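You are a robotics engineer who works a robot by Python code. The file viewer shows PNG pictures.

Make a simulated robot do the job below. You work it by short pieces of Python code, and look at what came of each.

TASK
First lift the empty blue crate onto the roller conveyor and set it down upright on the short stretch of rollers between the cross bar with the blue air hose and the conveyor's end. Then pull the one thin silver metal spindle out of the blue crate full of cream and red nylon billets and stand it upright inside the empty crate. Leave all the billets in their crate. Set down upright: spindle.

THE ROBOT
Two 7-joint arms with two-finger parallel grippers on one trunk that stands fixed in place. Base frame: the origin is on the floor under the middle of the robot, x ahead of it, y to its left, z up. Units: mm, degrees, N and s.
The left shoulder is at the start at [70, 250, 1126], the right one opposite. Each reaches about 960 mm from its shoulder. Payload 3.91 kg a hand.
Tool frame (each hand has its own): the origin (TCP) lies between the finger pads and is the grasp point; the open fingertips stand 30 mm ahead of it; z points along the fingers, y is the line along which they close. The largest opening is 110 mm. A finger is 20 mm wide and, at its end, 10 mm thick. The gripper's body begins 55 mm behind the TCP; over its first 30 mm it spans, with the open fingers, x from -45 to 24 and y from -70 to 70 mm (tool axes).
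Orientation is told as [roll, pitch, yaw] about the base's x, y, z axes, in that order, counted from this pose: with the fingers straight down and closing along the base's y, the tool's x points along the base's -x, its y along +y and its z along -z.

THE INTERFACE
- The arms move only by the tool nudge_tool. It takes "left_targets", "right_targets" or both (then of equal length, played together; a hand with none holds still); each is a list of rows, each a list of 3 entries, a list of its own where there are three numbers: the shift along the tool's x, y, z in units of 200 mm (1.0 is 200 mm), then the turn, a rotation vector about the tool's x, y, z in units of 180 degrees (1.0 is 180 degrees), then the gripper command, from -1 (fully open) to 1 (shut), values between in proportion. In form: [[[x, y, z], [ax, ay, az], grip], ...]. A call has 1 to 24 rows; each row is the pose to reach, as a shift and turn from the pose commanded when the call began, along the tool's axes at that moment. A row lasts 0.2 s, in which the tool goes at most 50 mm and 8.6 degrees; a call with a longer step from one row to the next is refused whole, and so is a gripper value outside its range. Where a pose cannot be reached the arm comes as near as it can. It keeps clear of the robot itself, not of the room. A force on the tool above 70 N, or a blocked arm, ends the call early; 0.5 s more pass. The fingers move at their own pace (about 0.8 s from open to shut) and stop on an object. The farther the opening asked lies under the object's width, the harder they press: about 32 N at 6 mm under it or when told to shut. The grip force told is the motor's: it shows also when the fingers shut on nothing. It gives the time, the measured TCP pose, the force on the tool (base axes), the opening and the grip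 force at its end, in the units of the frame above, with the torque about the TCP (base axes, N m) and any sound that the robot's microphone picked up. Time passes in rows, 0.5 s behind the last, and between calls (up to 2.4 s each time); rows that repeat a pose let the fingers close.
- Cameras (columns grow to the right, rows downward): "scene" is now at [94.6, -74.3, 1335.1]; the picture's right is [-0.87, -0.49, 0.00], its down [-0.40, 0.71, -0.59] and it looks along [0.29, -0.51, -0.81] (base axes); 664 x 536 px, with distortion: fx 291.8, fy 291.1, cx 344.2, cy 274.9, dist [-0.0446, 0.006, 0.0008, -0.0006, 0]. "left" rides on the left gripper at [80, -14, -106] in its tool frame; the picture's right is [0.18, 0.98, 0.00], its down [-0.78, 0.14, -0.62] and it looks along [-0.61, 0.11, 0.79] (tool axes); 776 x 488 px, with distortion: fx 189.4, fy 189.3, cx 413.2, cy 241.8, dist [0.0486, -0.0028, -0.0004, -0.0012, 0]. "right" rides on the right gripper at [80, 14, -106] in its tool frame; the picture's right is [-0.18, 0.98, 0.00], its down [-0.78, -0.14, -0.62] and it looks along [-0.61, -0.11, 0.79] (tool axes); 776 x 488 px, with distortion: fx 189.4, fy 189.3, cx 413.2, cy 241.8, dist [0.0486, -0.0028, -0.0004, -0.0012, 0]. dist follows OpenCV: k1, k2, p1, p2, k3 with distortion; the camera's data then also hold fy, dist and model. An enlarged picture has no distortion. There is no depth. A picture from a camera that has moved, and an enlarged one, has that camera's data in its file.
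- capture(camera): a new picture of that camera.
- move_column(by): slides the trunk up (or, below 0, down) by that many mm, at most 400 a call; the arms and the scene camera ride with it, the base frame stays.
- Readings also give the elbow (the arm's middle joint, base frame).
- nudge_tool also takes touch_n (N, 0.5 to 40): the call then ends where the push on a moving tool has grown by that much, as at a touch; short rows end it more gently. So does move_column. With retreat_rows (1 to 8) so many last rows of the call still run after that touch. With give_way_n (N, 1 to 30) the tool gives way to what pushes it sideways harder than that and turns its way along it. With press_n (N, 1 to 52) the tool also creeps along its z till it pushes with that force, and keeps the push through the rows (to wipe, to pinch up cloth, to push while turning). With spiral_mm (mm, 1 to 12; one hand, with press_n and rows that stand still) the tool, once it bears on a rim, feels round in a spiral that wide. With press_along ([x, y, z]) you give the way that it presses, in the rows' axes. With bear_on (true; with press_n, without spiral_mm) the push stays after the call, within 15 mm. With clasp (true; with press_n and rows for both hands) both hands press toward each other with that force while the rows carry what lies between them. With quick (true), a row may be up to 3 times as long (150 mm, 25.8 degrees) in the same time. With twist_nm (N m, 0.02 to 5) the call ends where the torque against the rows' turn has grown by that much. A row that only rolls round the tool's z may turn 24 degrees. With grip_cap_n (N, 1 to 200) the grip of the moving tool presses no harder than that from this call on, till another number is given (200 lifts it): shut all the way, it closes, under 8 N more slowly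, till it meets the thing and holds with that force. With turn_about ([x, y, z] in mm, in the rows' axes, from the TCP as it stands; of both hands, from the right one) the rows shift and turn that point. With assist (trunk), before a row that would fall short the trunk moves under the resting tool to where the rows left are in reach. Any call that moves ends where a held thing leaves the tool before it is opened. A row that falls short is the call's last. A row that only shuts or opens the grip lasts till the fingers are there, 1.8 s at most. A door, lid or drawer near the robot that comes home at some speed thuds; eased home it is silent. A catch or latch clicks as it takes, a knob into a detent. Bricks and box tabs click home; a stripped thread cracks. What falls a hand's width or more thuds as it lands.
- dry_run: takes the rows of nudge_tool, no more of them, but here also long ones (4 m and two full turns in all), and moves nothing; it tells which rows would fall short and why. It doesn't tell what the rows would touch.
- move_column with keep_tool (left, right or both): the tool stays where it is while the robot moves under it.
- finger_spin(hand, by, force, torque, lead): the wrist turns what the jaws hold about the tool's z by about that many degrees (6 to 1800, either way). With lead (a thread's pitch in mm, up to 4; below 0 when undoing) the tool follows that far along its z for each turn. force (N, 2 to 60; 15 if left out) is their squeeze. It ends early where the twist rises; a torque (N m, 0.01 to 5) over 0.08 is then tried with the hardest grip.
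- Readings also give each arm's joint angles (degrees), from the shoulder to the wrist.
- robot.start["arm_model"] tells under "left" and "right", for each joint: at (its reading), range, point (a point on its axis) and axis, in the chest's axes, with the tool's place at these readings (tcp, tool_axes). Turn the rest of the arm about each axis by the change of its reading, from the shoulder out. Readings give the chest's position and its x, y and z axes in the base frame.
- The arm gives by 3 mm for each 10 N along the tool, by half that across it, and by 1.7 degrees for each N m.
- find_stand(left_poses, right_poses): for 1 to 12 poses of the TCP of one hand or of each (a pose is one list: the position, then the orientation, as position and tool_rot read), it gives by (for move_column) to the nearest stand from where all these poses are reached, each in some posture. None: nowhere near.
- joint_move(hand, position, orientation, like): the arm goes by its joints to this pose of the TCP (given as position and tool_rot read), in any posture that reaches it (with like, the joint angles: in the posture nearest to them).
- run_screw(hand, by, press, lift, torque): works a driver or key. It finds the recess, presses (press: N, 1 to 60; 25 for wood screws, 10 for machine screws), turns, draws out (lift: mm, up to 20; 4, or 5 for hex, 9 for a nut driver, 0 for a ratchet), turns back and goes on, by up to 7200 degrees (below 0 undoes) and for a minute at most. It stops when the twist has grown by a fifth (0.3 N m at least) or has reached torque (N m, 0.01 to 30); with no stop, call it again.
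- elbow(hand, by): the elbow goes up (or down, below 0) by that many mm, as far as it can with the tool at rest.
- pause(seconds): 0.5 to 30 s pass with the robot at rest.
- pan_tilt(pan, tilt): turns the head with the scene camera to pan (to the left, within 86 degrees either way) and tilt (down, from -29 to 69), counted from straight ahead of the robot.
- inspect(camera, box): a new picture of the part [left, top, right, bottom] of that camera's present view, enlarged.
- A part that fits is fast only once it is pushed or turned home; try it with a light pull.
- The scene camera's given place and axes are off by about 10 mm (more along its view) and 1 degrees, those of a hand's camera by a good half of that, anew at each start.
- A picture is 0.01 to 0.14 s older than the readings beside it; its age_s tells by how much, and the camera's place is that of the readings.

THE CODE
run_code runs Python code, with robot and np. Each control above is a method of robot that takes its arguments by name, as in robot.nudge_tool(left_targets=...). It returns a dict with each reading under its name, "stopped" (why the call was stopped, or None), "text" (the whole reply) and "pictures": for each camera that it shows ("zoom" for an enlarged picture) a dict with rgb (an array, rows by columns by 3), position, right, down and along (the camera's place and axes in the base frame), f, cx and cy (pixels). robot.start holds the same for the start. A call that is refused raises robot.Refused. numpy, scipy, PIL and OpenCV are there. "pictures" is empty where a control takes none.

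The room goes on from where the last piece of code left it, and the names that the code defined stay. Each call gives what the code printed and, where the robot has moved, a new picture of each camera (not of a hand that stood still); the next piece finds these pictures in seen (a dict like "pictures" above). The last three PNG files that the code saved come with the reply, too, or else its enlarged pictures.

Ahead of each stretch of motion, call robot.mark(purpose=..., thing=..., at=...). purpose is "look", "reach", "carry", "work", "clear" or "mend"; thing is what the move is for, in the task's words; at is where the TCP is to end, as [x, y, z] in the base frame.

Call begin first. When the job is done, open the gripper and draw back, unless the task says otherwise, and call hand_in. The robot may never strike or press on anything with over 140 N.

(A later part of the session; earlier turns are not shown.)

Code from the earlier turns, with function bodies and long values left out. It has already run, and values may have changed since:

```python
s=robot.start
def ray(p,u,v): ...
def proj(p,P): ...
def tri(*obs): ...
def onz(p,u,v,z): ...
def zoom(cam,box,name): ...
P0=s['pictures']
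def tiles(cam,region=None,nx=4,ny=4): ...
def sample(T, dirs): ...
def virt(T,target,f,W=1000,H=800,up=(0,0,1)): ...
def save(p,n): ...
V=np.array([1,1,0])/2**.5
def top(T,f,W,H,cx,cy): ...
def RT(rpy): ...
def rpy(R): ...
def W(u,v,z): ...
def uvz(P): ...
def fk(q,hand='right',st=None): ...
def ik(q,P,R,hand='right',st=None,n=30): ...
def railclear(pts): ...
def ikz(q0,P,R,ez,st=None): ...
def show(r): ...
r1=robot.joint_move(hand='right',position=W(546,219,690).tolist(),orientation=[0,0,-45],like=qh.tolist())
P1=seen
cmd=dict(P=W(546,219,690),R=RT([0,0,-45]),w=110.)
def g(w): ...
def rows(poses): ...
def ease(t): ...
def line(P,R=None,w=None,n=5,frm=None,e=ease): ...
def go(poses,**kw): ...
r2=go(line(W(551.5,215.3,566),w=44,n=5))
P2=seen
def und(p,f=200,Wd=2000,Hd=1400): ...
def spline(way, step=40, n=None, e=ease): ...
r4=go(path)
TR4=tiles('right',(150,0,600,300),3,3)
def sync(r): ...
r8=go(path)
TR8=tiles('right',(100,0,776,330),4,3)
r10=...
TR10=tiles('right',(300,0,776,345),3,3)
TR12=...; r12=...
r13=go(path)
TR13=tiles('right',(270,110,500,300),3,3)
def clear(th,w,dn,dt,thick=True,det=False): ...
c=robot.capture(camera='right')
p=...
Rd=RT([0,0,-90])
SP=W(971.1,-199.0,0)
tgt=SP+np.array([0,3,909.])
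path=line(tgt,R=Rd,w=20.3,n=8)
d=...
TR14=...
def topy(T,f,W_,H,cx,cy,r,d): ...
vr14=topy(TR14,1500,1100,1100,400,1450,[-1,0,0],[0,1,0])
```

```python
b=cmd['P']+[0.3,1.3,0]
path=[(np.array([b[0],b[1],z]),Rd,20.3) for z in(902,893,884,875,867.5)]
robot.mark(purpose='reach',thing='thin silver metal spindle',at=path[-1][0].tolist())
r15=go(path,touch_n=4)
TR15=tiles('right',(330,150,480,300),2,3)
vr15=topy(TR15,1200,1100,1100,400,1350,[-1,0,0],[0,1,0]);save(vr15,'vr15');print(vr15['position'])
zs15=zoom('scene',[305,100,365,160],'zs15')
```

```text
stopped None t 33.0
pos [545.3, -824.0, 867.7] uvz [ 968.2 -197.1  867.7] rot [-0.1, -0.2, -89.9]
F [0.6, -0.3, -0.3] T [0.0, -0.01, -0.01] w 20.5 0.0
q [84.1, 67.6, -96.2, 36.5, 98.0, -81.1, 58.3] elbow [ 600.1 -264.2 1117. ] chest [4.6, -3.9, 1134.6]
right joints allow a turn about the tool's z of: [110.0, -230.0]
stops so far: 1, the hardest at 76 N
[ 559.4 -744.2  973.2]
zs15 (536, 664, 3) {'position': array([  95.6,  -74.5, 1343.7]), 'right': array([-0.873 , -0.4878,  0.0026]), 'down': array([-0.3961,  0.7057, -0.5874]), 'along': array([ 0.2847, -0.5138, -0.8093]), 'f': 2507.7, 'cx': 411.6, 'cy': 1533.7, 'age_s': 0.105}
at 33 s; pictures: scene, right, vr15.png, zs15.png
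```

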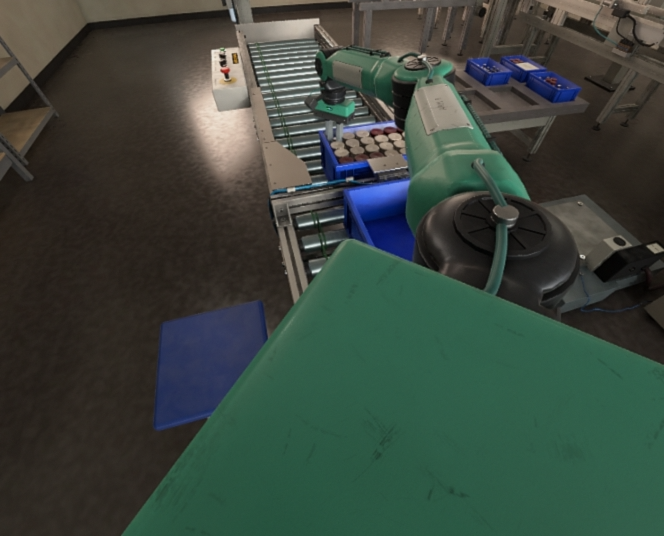

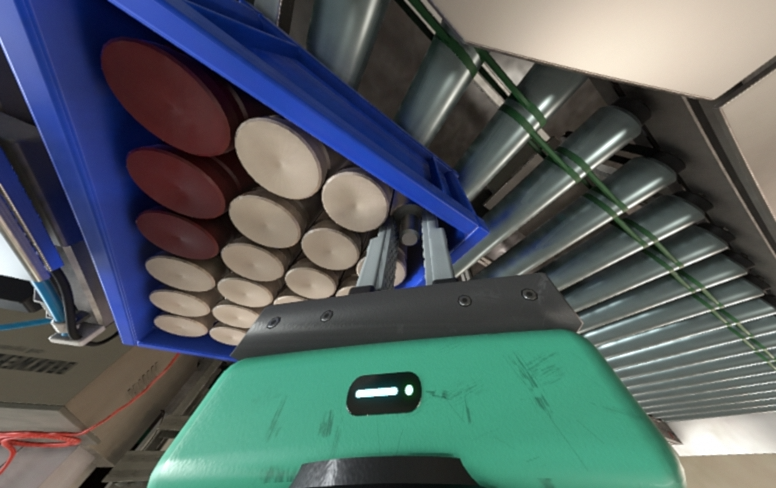

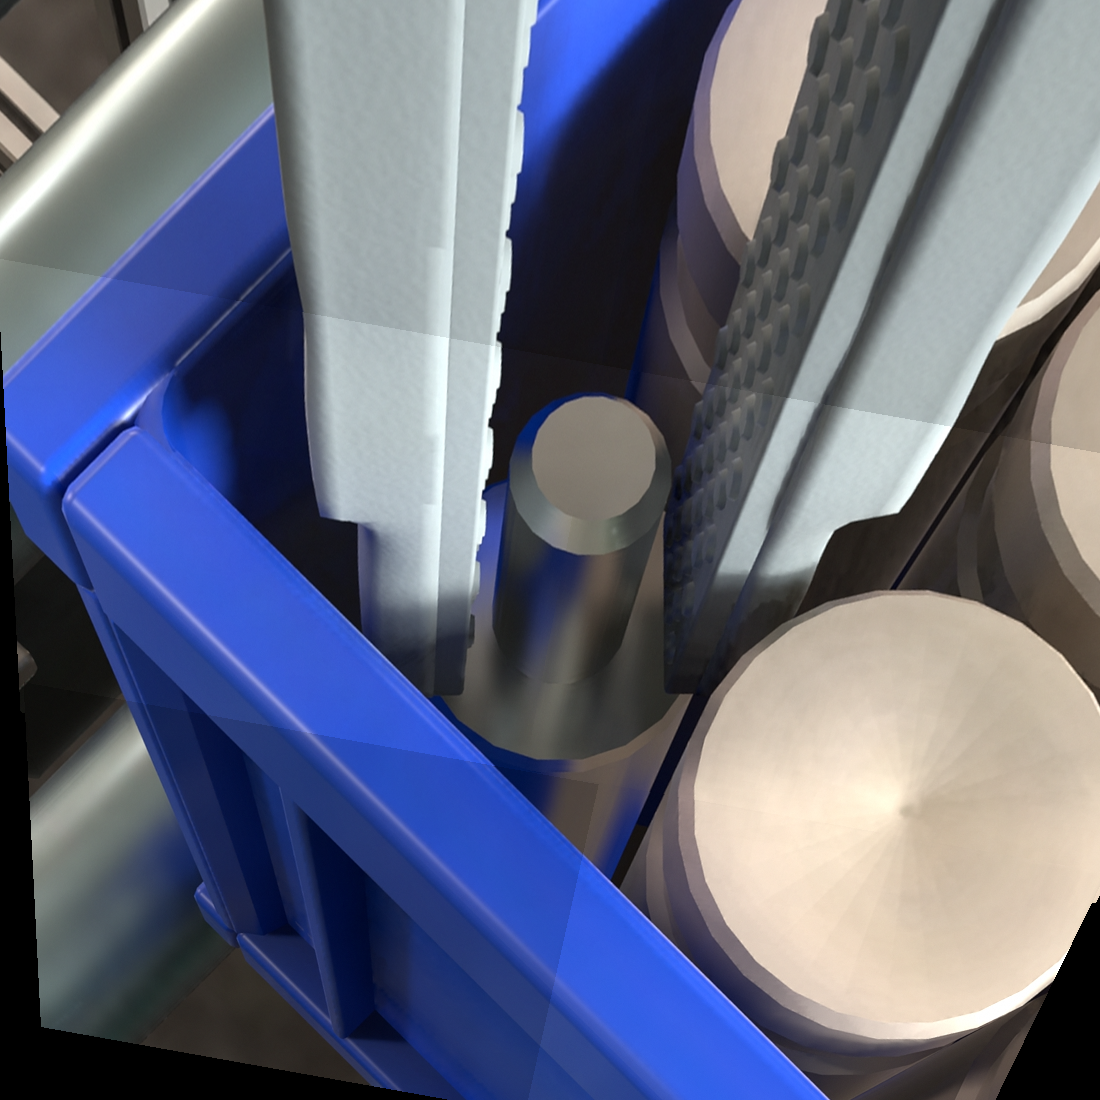

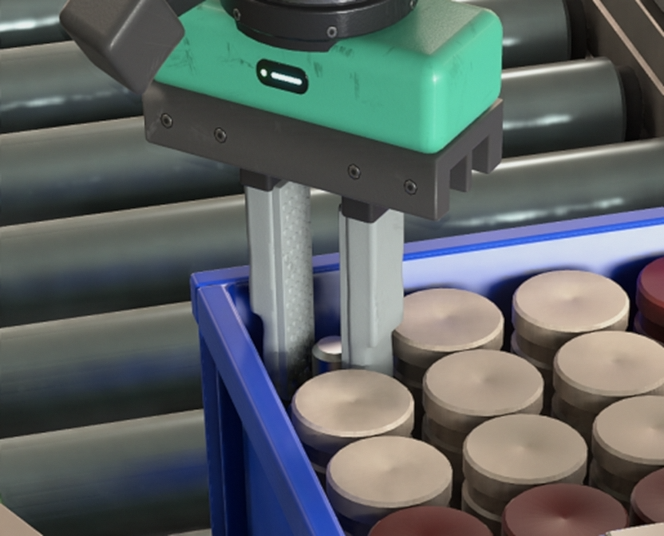

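```python
r16=go([(cmd['P'],Rd,0)])
if 11<r16['right_gripper_width']<17:
    b=cmd['P'].copy()
    path=[(b+V*dv+[0,0,dz],Rd,0) for dv,dz in((0.5,3),(1.5,9),(2.5,18),(3,30),(3,45),(3,62),(3,81),(3,101),(3,121),(3,139),(3,152))]
    robot.mark(purpose='work',thing='thin silver metal spindle',at=path[-1][0].tolist())
    r17=go(path)
    zs17=zoom('scene',[290,60,440,180],'zs17')
    zr17=zoom('right',[330,110,490,270],'zr17')
```

```text
stopped None t 33.6
pos [545.4, -823.9, 867.9] uvz [ 968.2 -196.9  867.9] rot [-0.2, -0.2, -89.9]
F [-0.3, 0.3, 0.5] T [-0.02, 0.03, 0.01] w 15.2 32.1
q [84.1, 67.5, -96.2, 36.4, 97.9, -81.1, 58.3] elbow [ 600.1 -264.2 1117. ] chest [4.6, -4.0, 1134.6]
right joints allow a turn about the tool's z of: [110.0, -230.0]
stops so far: 1, the hardest at 76 N
stopped None t 36.2
pos [545.9, -822.4, 1020.8] uvz [ 967.5 -195.5 1020.8] rot [-0.2, -0.1, -89.9]
F [-0.5, -0.3, -1.8] T [0.0, 0.0, 0.0] w 15.2 31.1
q [104.2, 67.2, -98.6, 36.3, 89.4, -97.0, 58.5] elbow [ 602.2 -260.  1168.2] chest [4.3, -2.5, 1128.9]
right joints allow a turn about the tool's z of: [110.0, -230.0]
stops so far: 1, the hardest at 76 N
zs17 (536, 664, 3) {'position': array([  95.6,  -74.6, 1338.7]), 'right': array([-0.873 , -0.4878,  0.0026]), 'down': array([-0.3961,  0.7058, -0.5873]), 'along': array([ 0.2847, -0.5137, -0.8094]), 'f': 1236.9, 'cx': 240.1, 'cy': 941.6, 'age_s': 0.102}
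zr17 (487, 776, 3) {'position': array([ 560.5, -742. , 1127.4]), 'right': array([ 0.9844, -0.1759, -0.0027]), 'down': array([-0.1368, -0.7757,  0.6161]), 'along': array([-0.1104, -0.6061, -0.7877]), 'f': 587.4, 'cx': 397.1, 'cy': 399.8, 'age_s': 0.102}
at 36 s; pictures: scene, right, zs17.png, zr17.png
```

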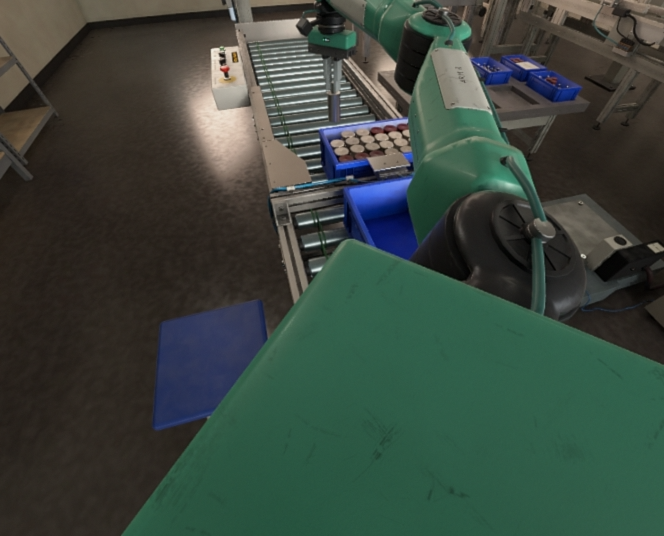

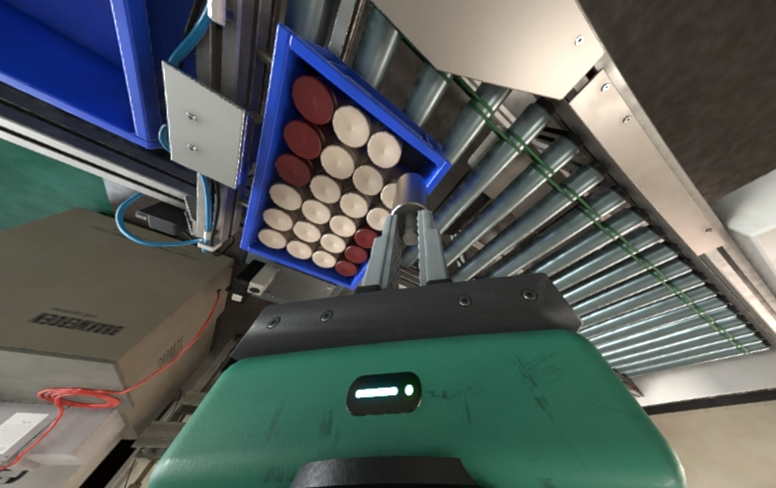

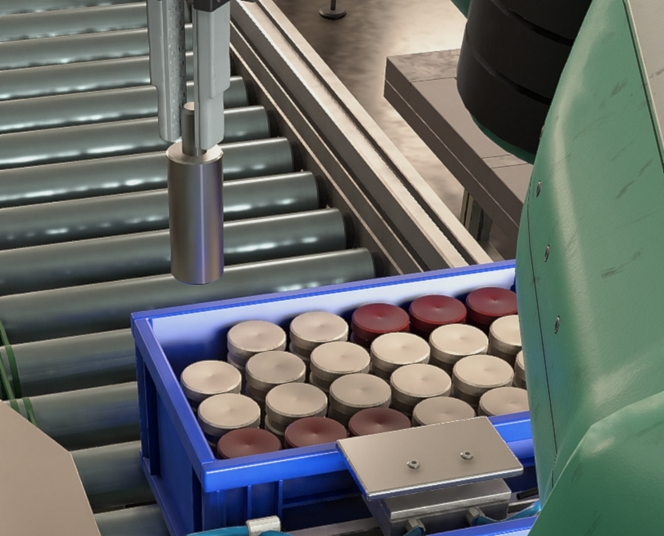

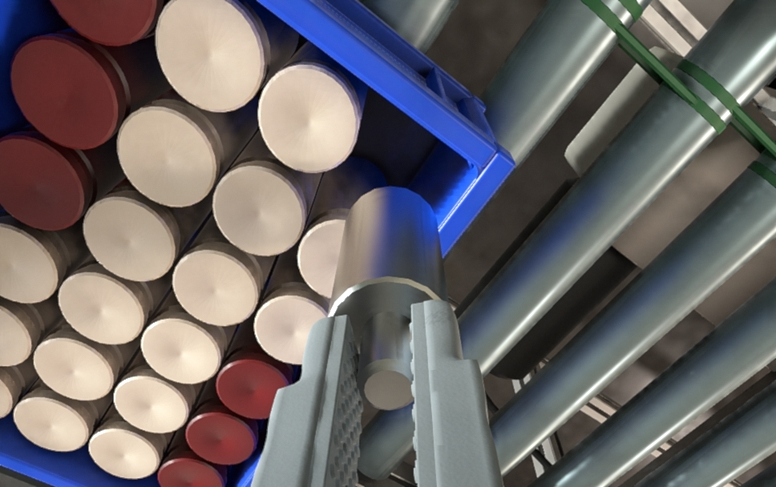

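```python
path=spline([(W(800,-218,1026),Rd,0),(W(650,-240,1020),Rd,0),(W(578,-248,970),Rd,0),(W(570,-248,888),Rd,0)],step=40)
print([uvz(p[0]).tolist() for p in path])
d=robot.dry_run(right_targets=rows(path))['text'];print(d)
if 'every row' in d:
    robot.mark(purpose='carry',thing='thin silver metal spindle',at=W(570,-248,868).tolist())
    r18=go(path)
    if r18['stopped'] is None:
        r19=go(line(W(570,-248,858),n=10,e=lambda t:t),touch_n=4)
    zr19=zoom('right',[330,110,490,270],'zr19')
    zs19=zoom('scene',[340,160,450,270],'zs19')
```

```text
[[950.2, -195.5, 1020.9], [927.2, -199.0, 1022.4], [899.7, -203.1, 1023.8], [868.7, -207.8, 1025.0], [834.8, -212.8, 1025.7], [798.7, -218.2, 1026.0], [761.2, -223.9, 1025.6], [723.0, -229.7, 1024.5], [684.8, -235.3, 1022.6], [647.4, -240.3, 1019.7], [613.7, -244.3, 1006.8], [587.0, -247.3, 985.7], [575.4, -248.0, 957.2], [571.8, -248.0, 929.6], [570.3, -248.0, 906.3], [570.0, -248.0, 888.0]]
every row is in reach
stopped None t 40.8
pos [228.0, -579.9, 886.0] uvz [ 571.3 -248.8  886. ] rot [-0.2, -0.1, -89.9]
F [-0.4, 0.2, -2.4] T [0.01, 0.04, -0.01] w 15.2 32.5
q [88.9, 124.4, -99.3, 129.4, 83.9, -81.8, 95.3] elbow [ 318.5 -516.2 1130.8] chest [3.7, -1.9, 1131.3]
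right joints allow a turn about the tool's z of: [80.0, -260.0]
stops so far: 1, the hardest at 76 N
stopped stopped in row 9 (right hand): the force on the tool changed by as much as was asked; the commanded pose now lies on the row's line, as far along as the tool got t 43.2
pos [227.0, -580.4, 866.7] uvz [ 570.9 -249.9  866.7] rot [-0.2, -0.1, -89.9]
F [0.3, 0.0, -2.8] T [0.01, 0.02, -0.01] w 15.2 32.6
q [88.1, 124.1, -101.9, 129.0, 82.1, -78.9, 95.5] elbow [ 319.5 -517.8 1129.6] chest [3.6, -2.2, 1129.6]
right joints allow a turn about the tool's z of: [80.0, -260.0]
stops so far: 1, the hardest at 76 N
stopped in row 9 (right hand): the force on the tool changed by as much as was asked; the commanded pose now lies on the row's line, as far along as the tool got
zr19 (487, 776, 3) {'position': array([ 241.3, -497.6,  973.4]), 'right': array([ 0.9841, -0.1773, -0.0041]), 'down': array([-0.137 , -0.775 ,  0.6169]), 'along': array([-0.1125, -0.6066, -0.787 ]), 'f': 587.4, 'cx': 397.1, 'cy': 399.8, 'age_s': 0.088}
zs19 (536, 664, 3) {'position': array([  93.5,  -74. , 1340. ]), 'right': array([-0.873 , -0.4878,  0.0014]), 'down': array([-0.3952,  0.7055, -0.5883]), 'along': array([ 0.286 , -0.5141, -0.8086]), 'f': 1399.2, 'cx': 84.7, 'cy': 560.0, 'age_s': 0.087}
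at 43 s; pictures: scene, right, zr19.png, zs19.png
```

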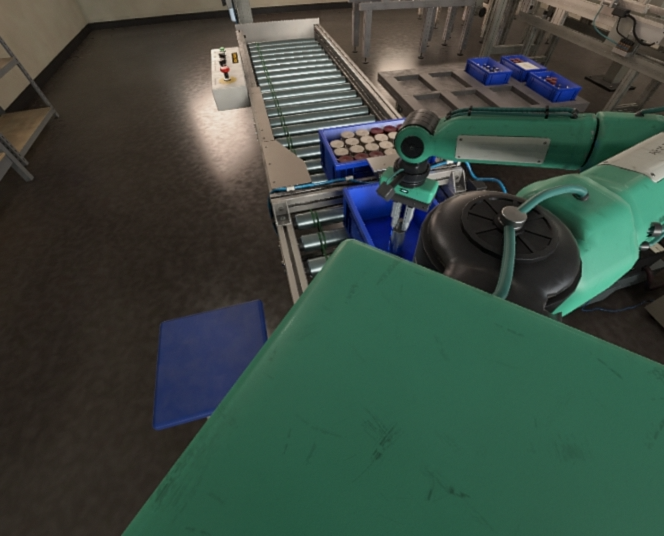

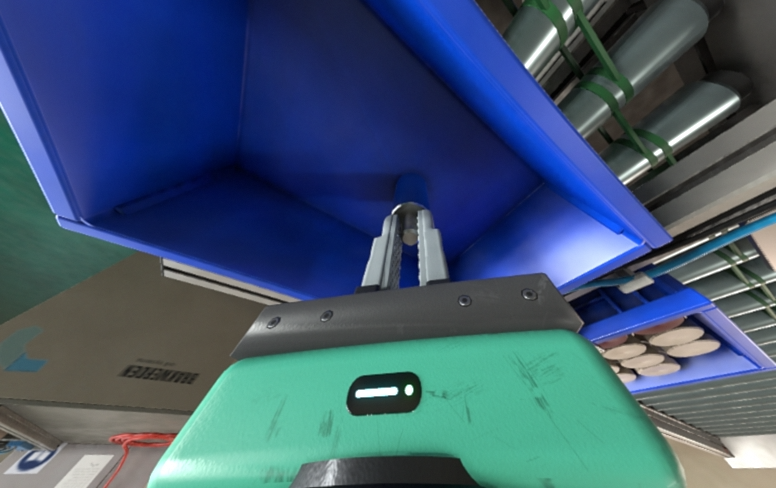

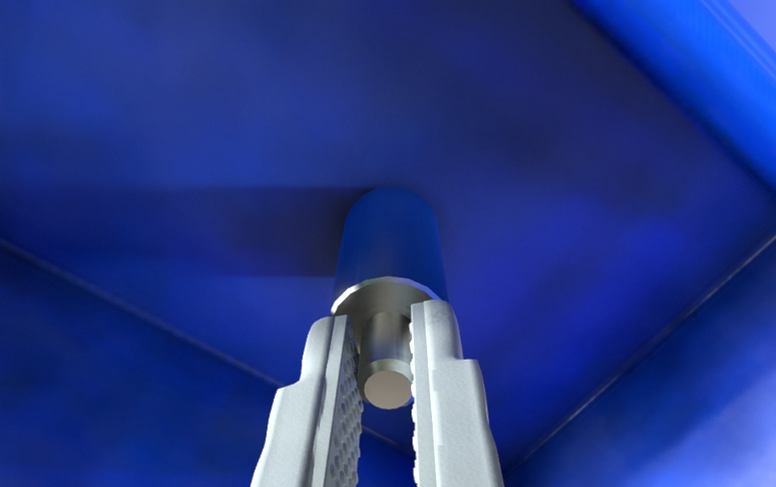

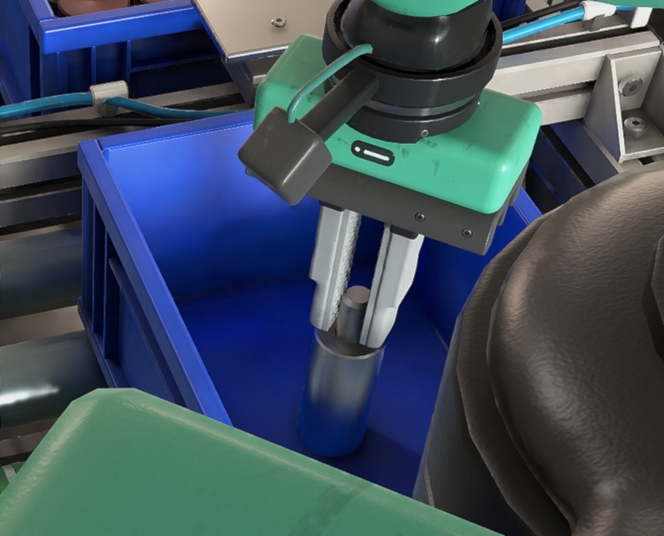

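```python
b=cmd['P']+[0,0,-1.0]
robot.mark(purpose='clear',thing='thin silver metal spindle',at=(b+[0,0,160]).tolist())
path=[(b,cmd['R'],0),(b,cmd['R'],60)]
up=line(b+[0,0,160],n=6,frm=path[-1])
path+=[(P,R,60 if i<2 else 110) for i,(P,R,w) in enumerate(up)]
r20=go(path)
TR20=tiles('right',(150,0,700,330),3,3)
vr20=top(TR20,420,1100,1200,250,800);save(vr20,'vr20')
zs20=zoom('scene',[300,105,470,275],'zs20')
```

```text
stopped None t 45.6
pos [227.1, -578.7, 1028.2] uvz [ 569.8 -248.6 1028.2] rot [-0.3, -0.1, -89.9]
F [0.0, 0.3, -0.7] T [-0.04, 0.02, 0.01] w 110.1 0.2
q [83.9, 124.8, -70.9, 128.2, 101.5, -99.0, 94.7] elbow [ 315.  -514.6 1161.7] chest [3.1, -1.1, 1129.8]
right joints allow a turn about the tool's z of: [80.0, -260.0]
stops so far: 1, the hardest at 76 N
zs20 (536, 664, 3) {'position': array([  93.6,  -73.5, 1339.4]), 'right': array([-0.873 , -0.4878,  0.0016]), 'down': array([-0.3952,  0.7053, -0.5885]), 'along': array([ 0.2859, -0.5144, -0.8085]), 'f': 895.4, 'cx': 202.7, 'cy': 536.0, 'age_s': 0.108}
at 46 s; pictures: scene, right, vr20.png, zs20.png
```

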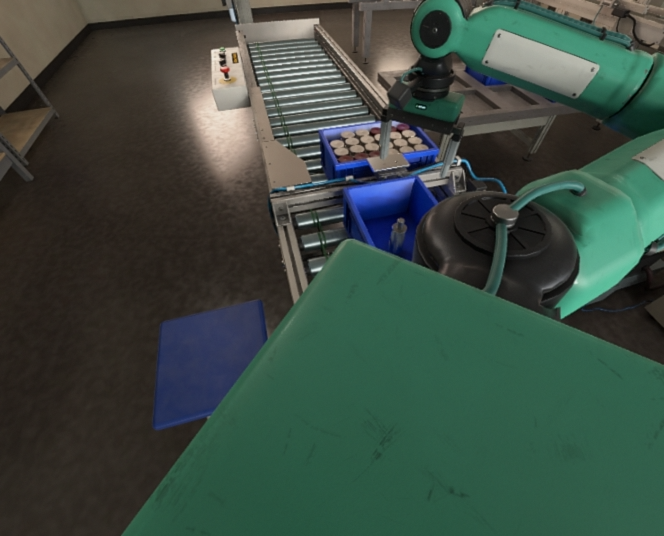

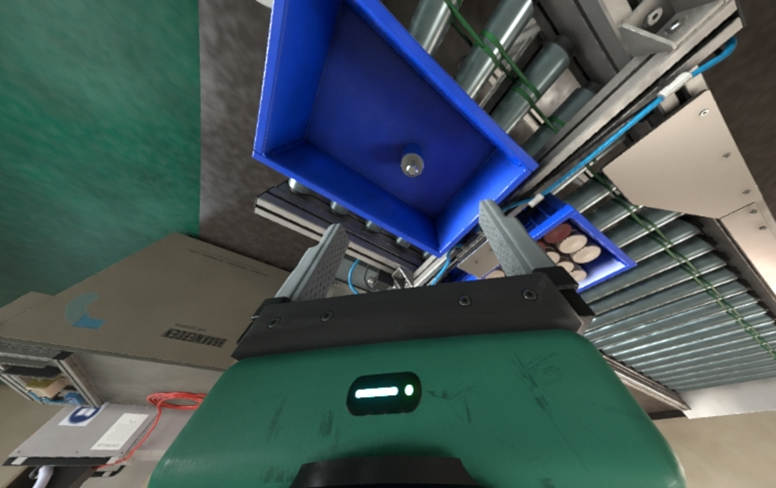

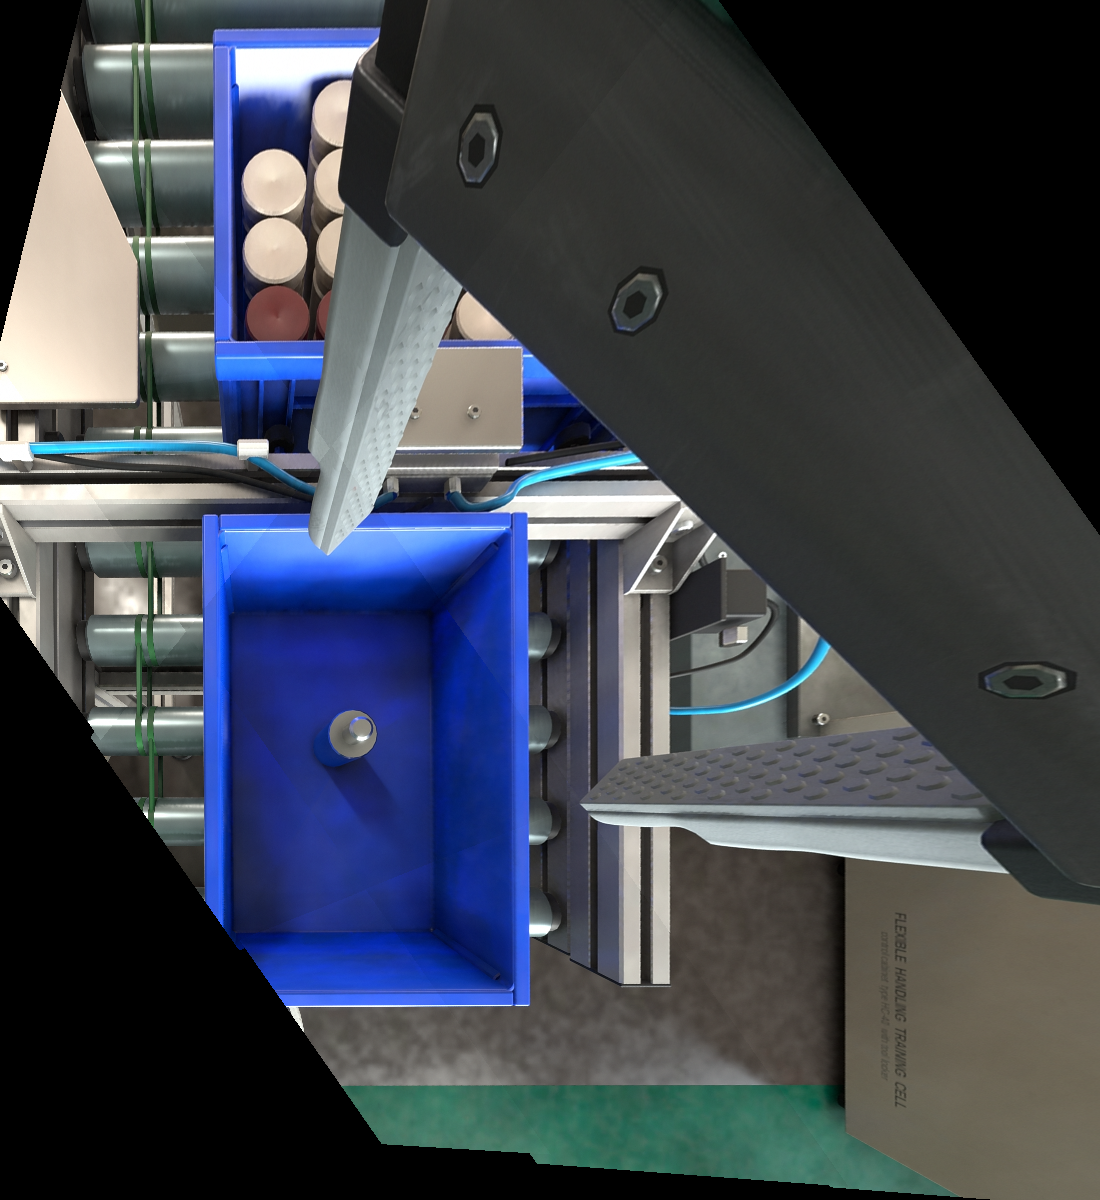

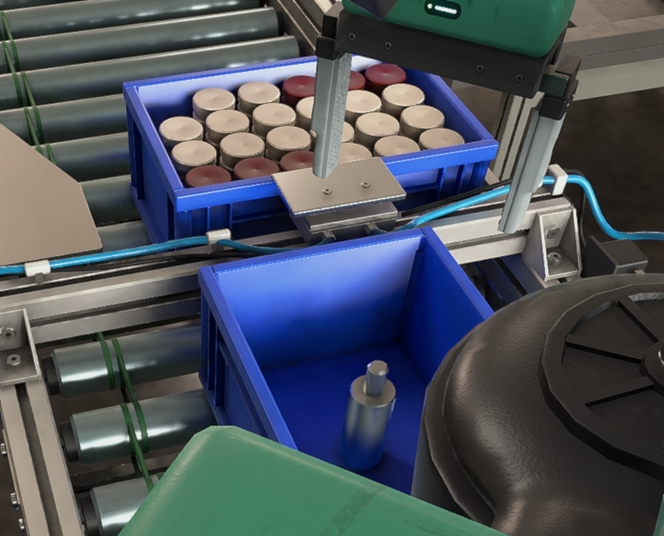

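Request:
hand_in()

```text
Handed in.
```

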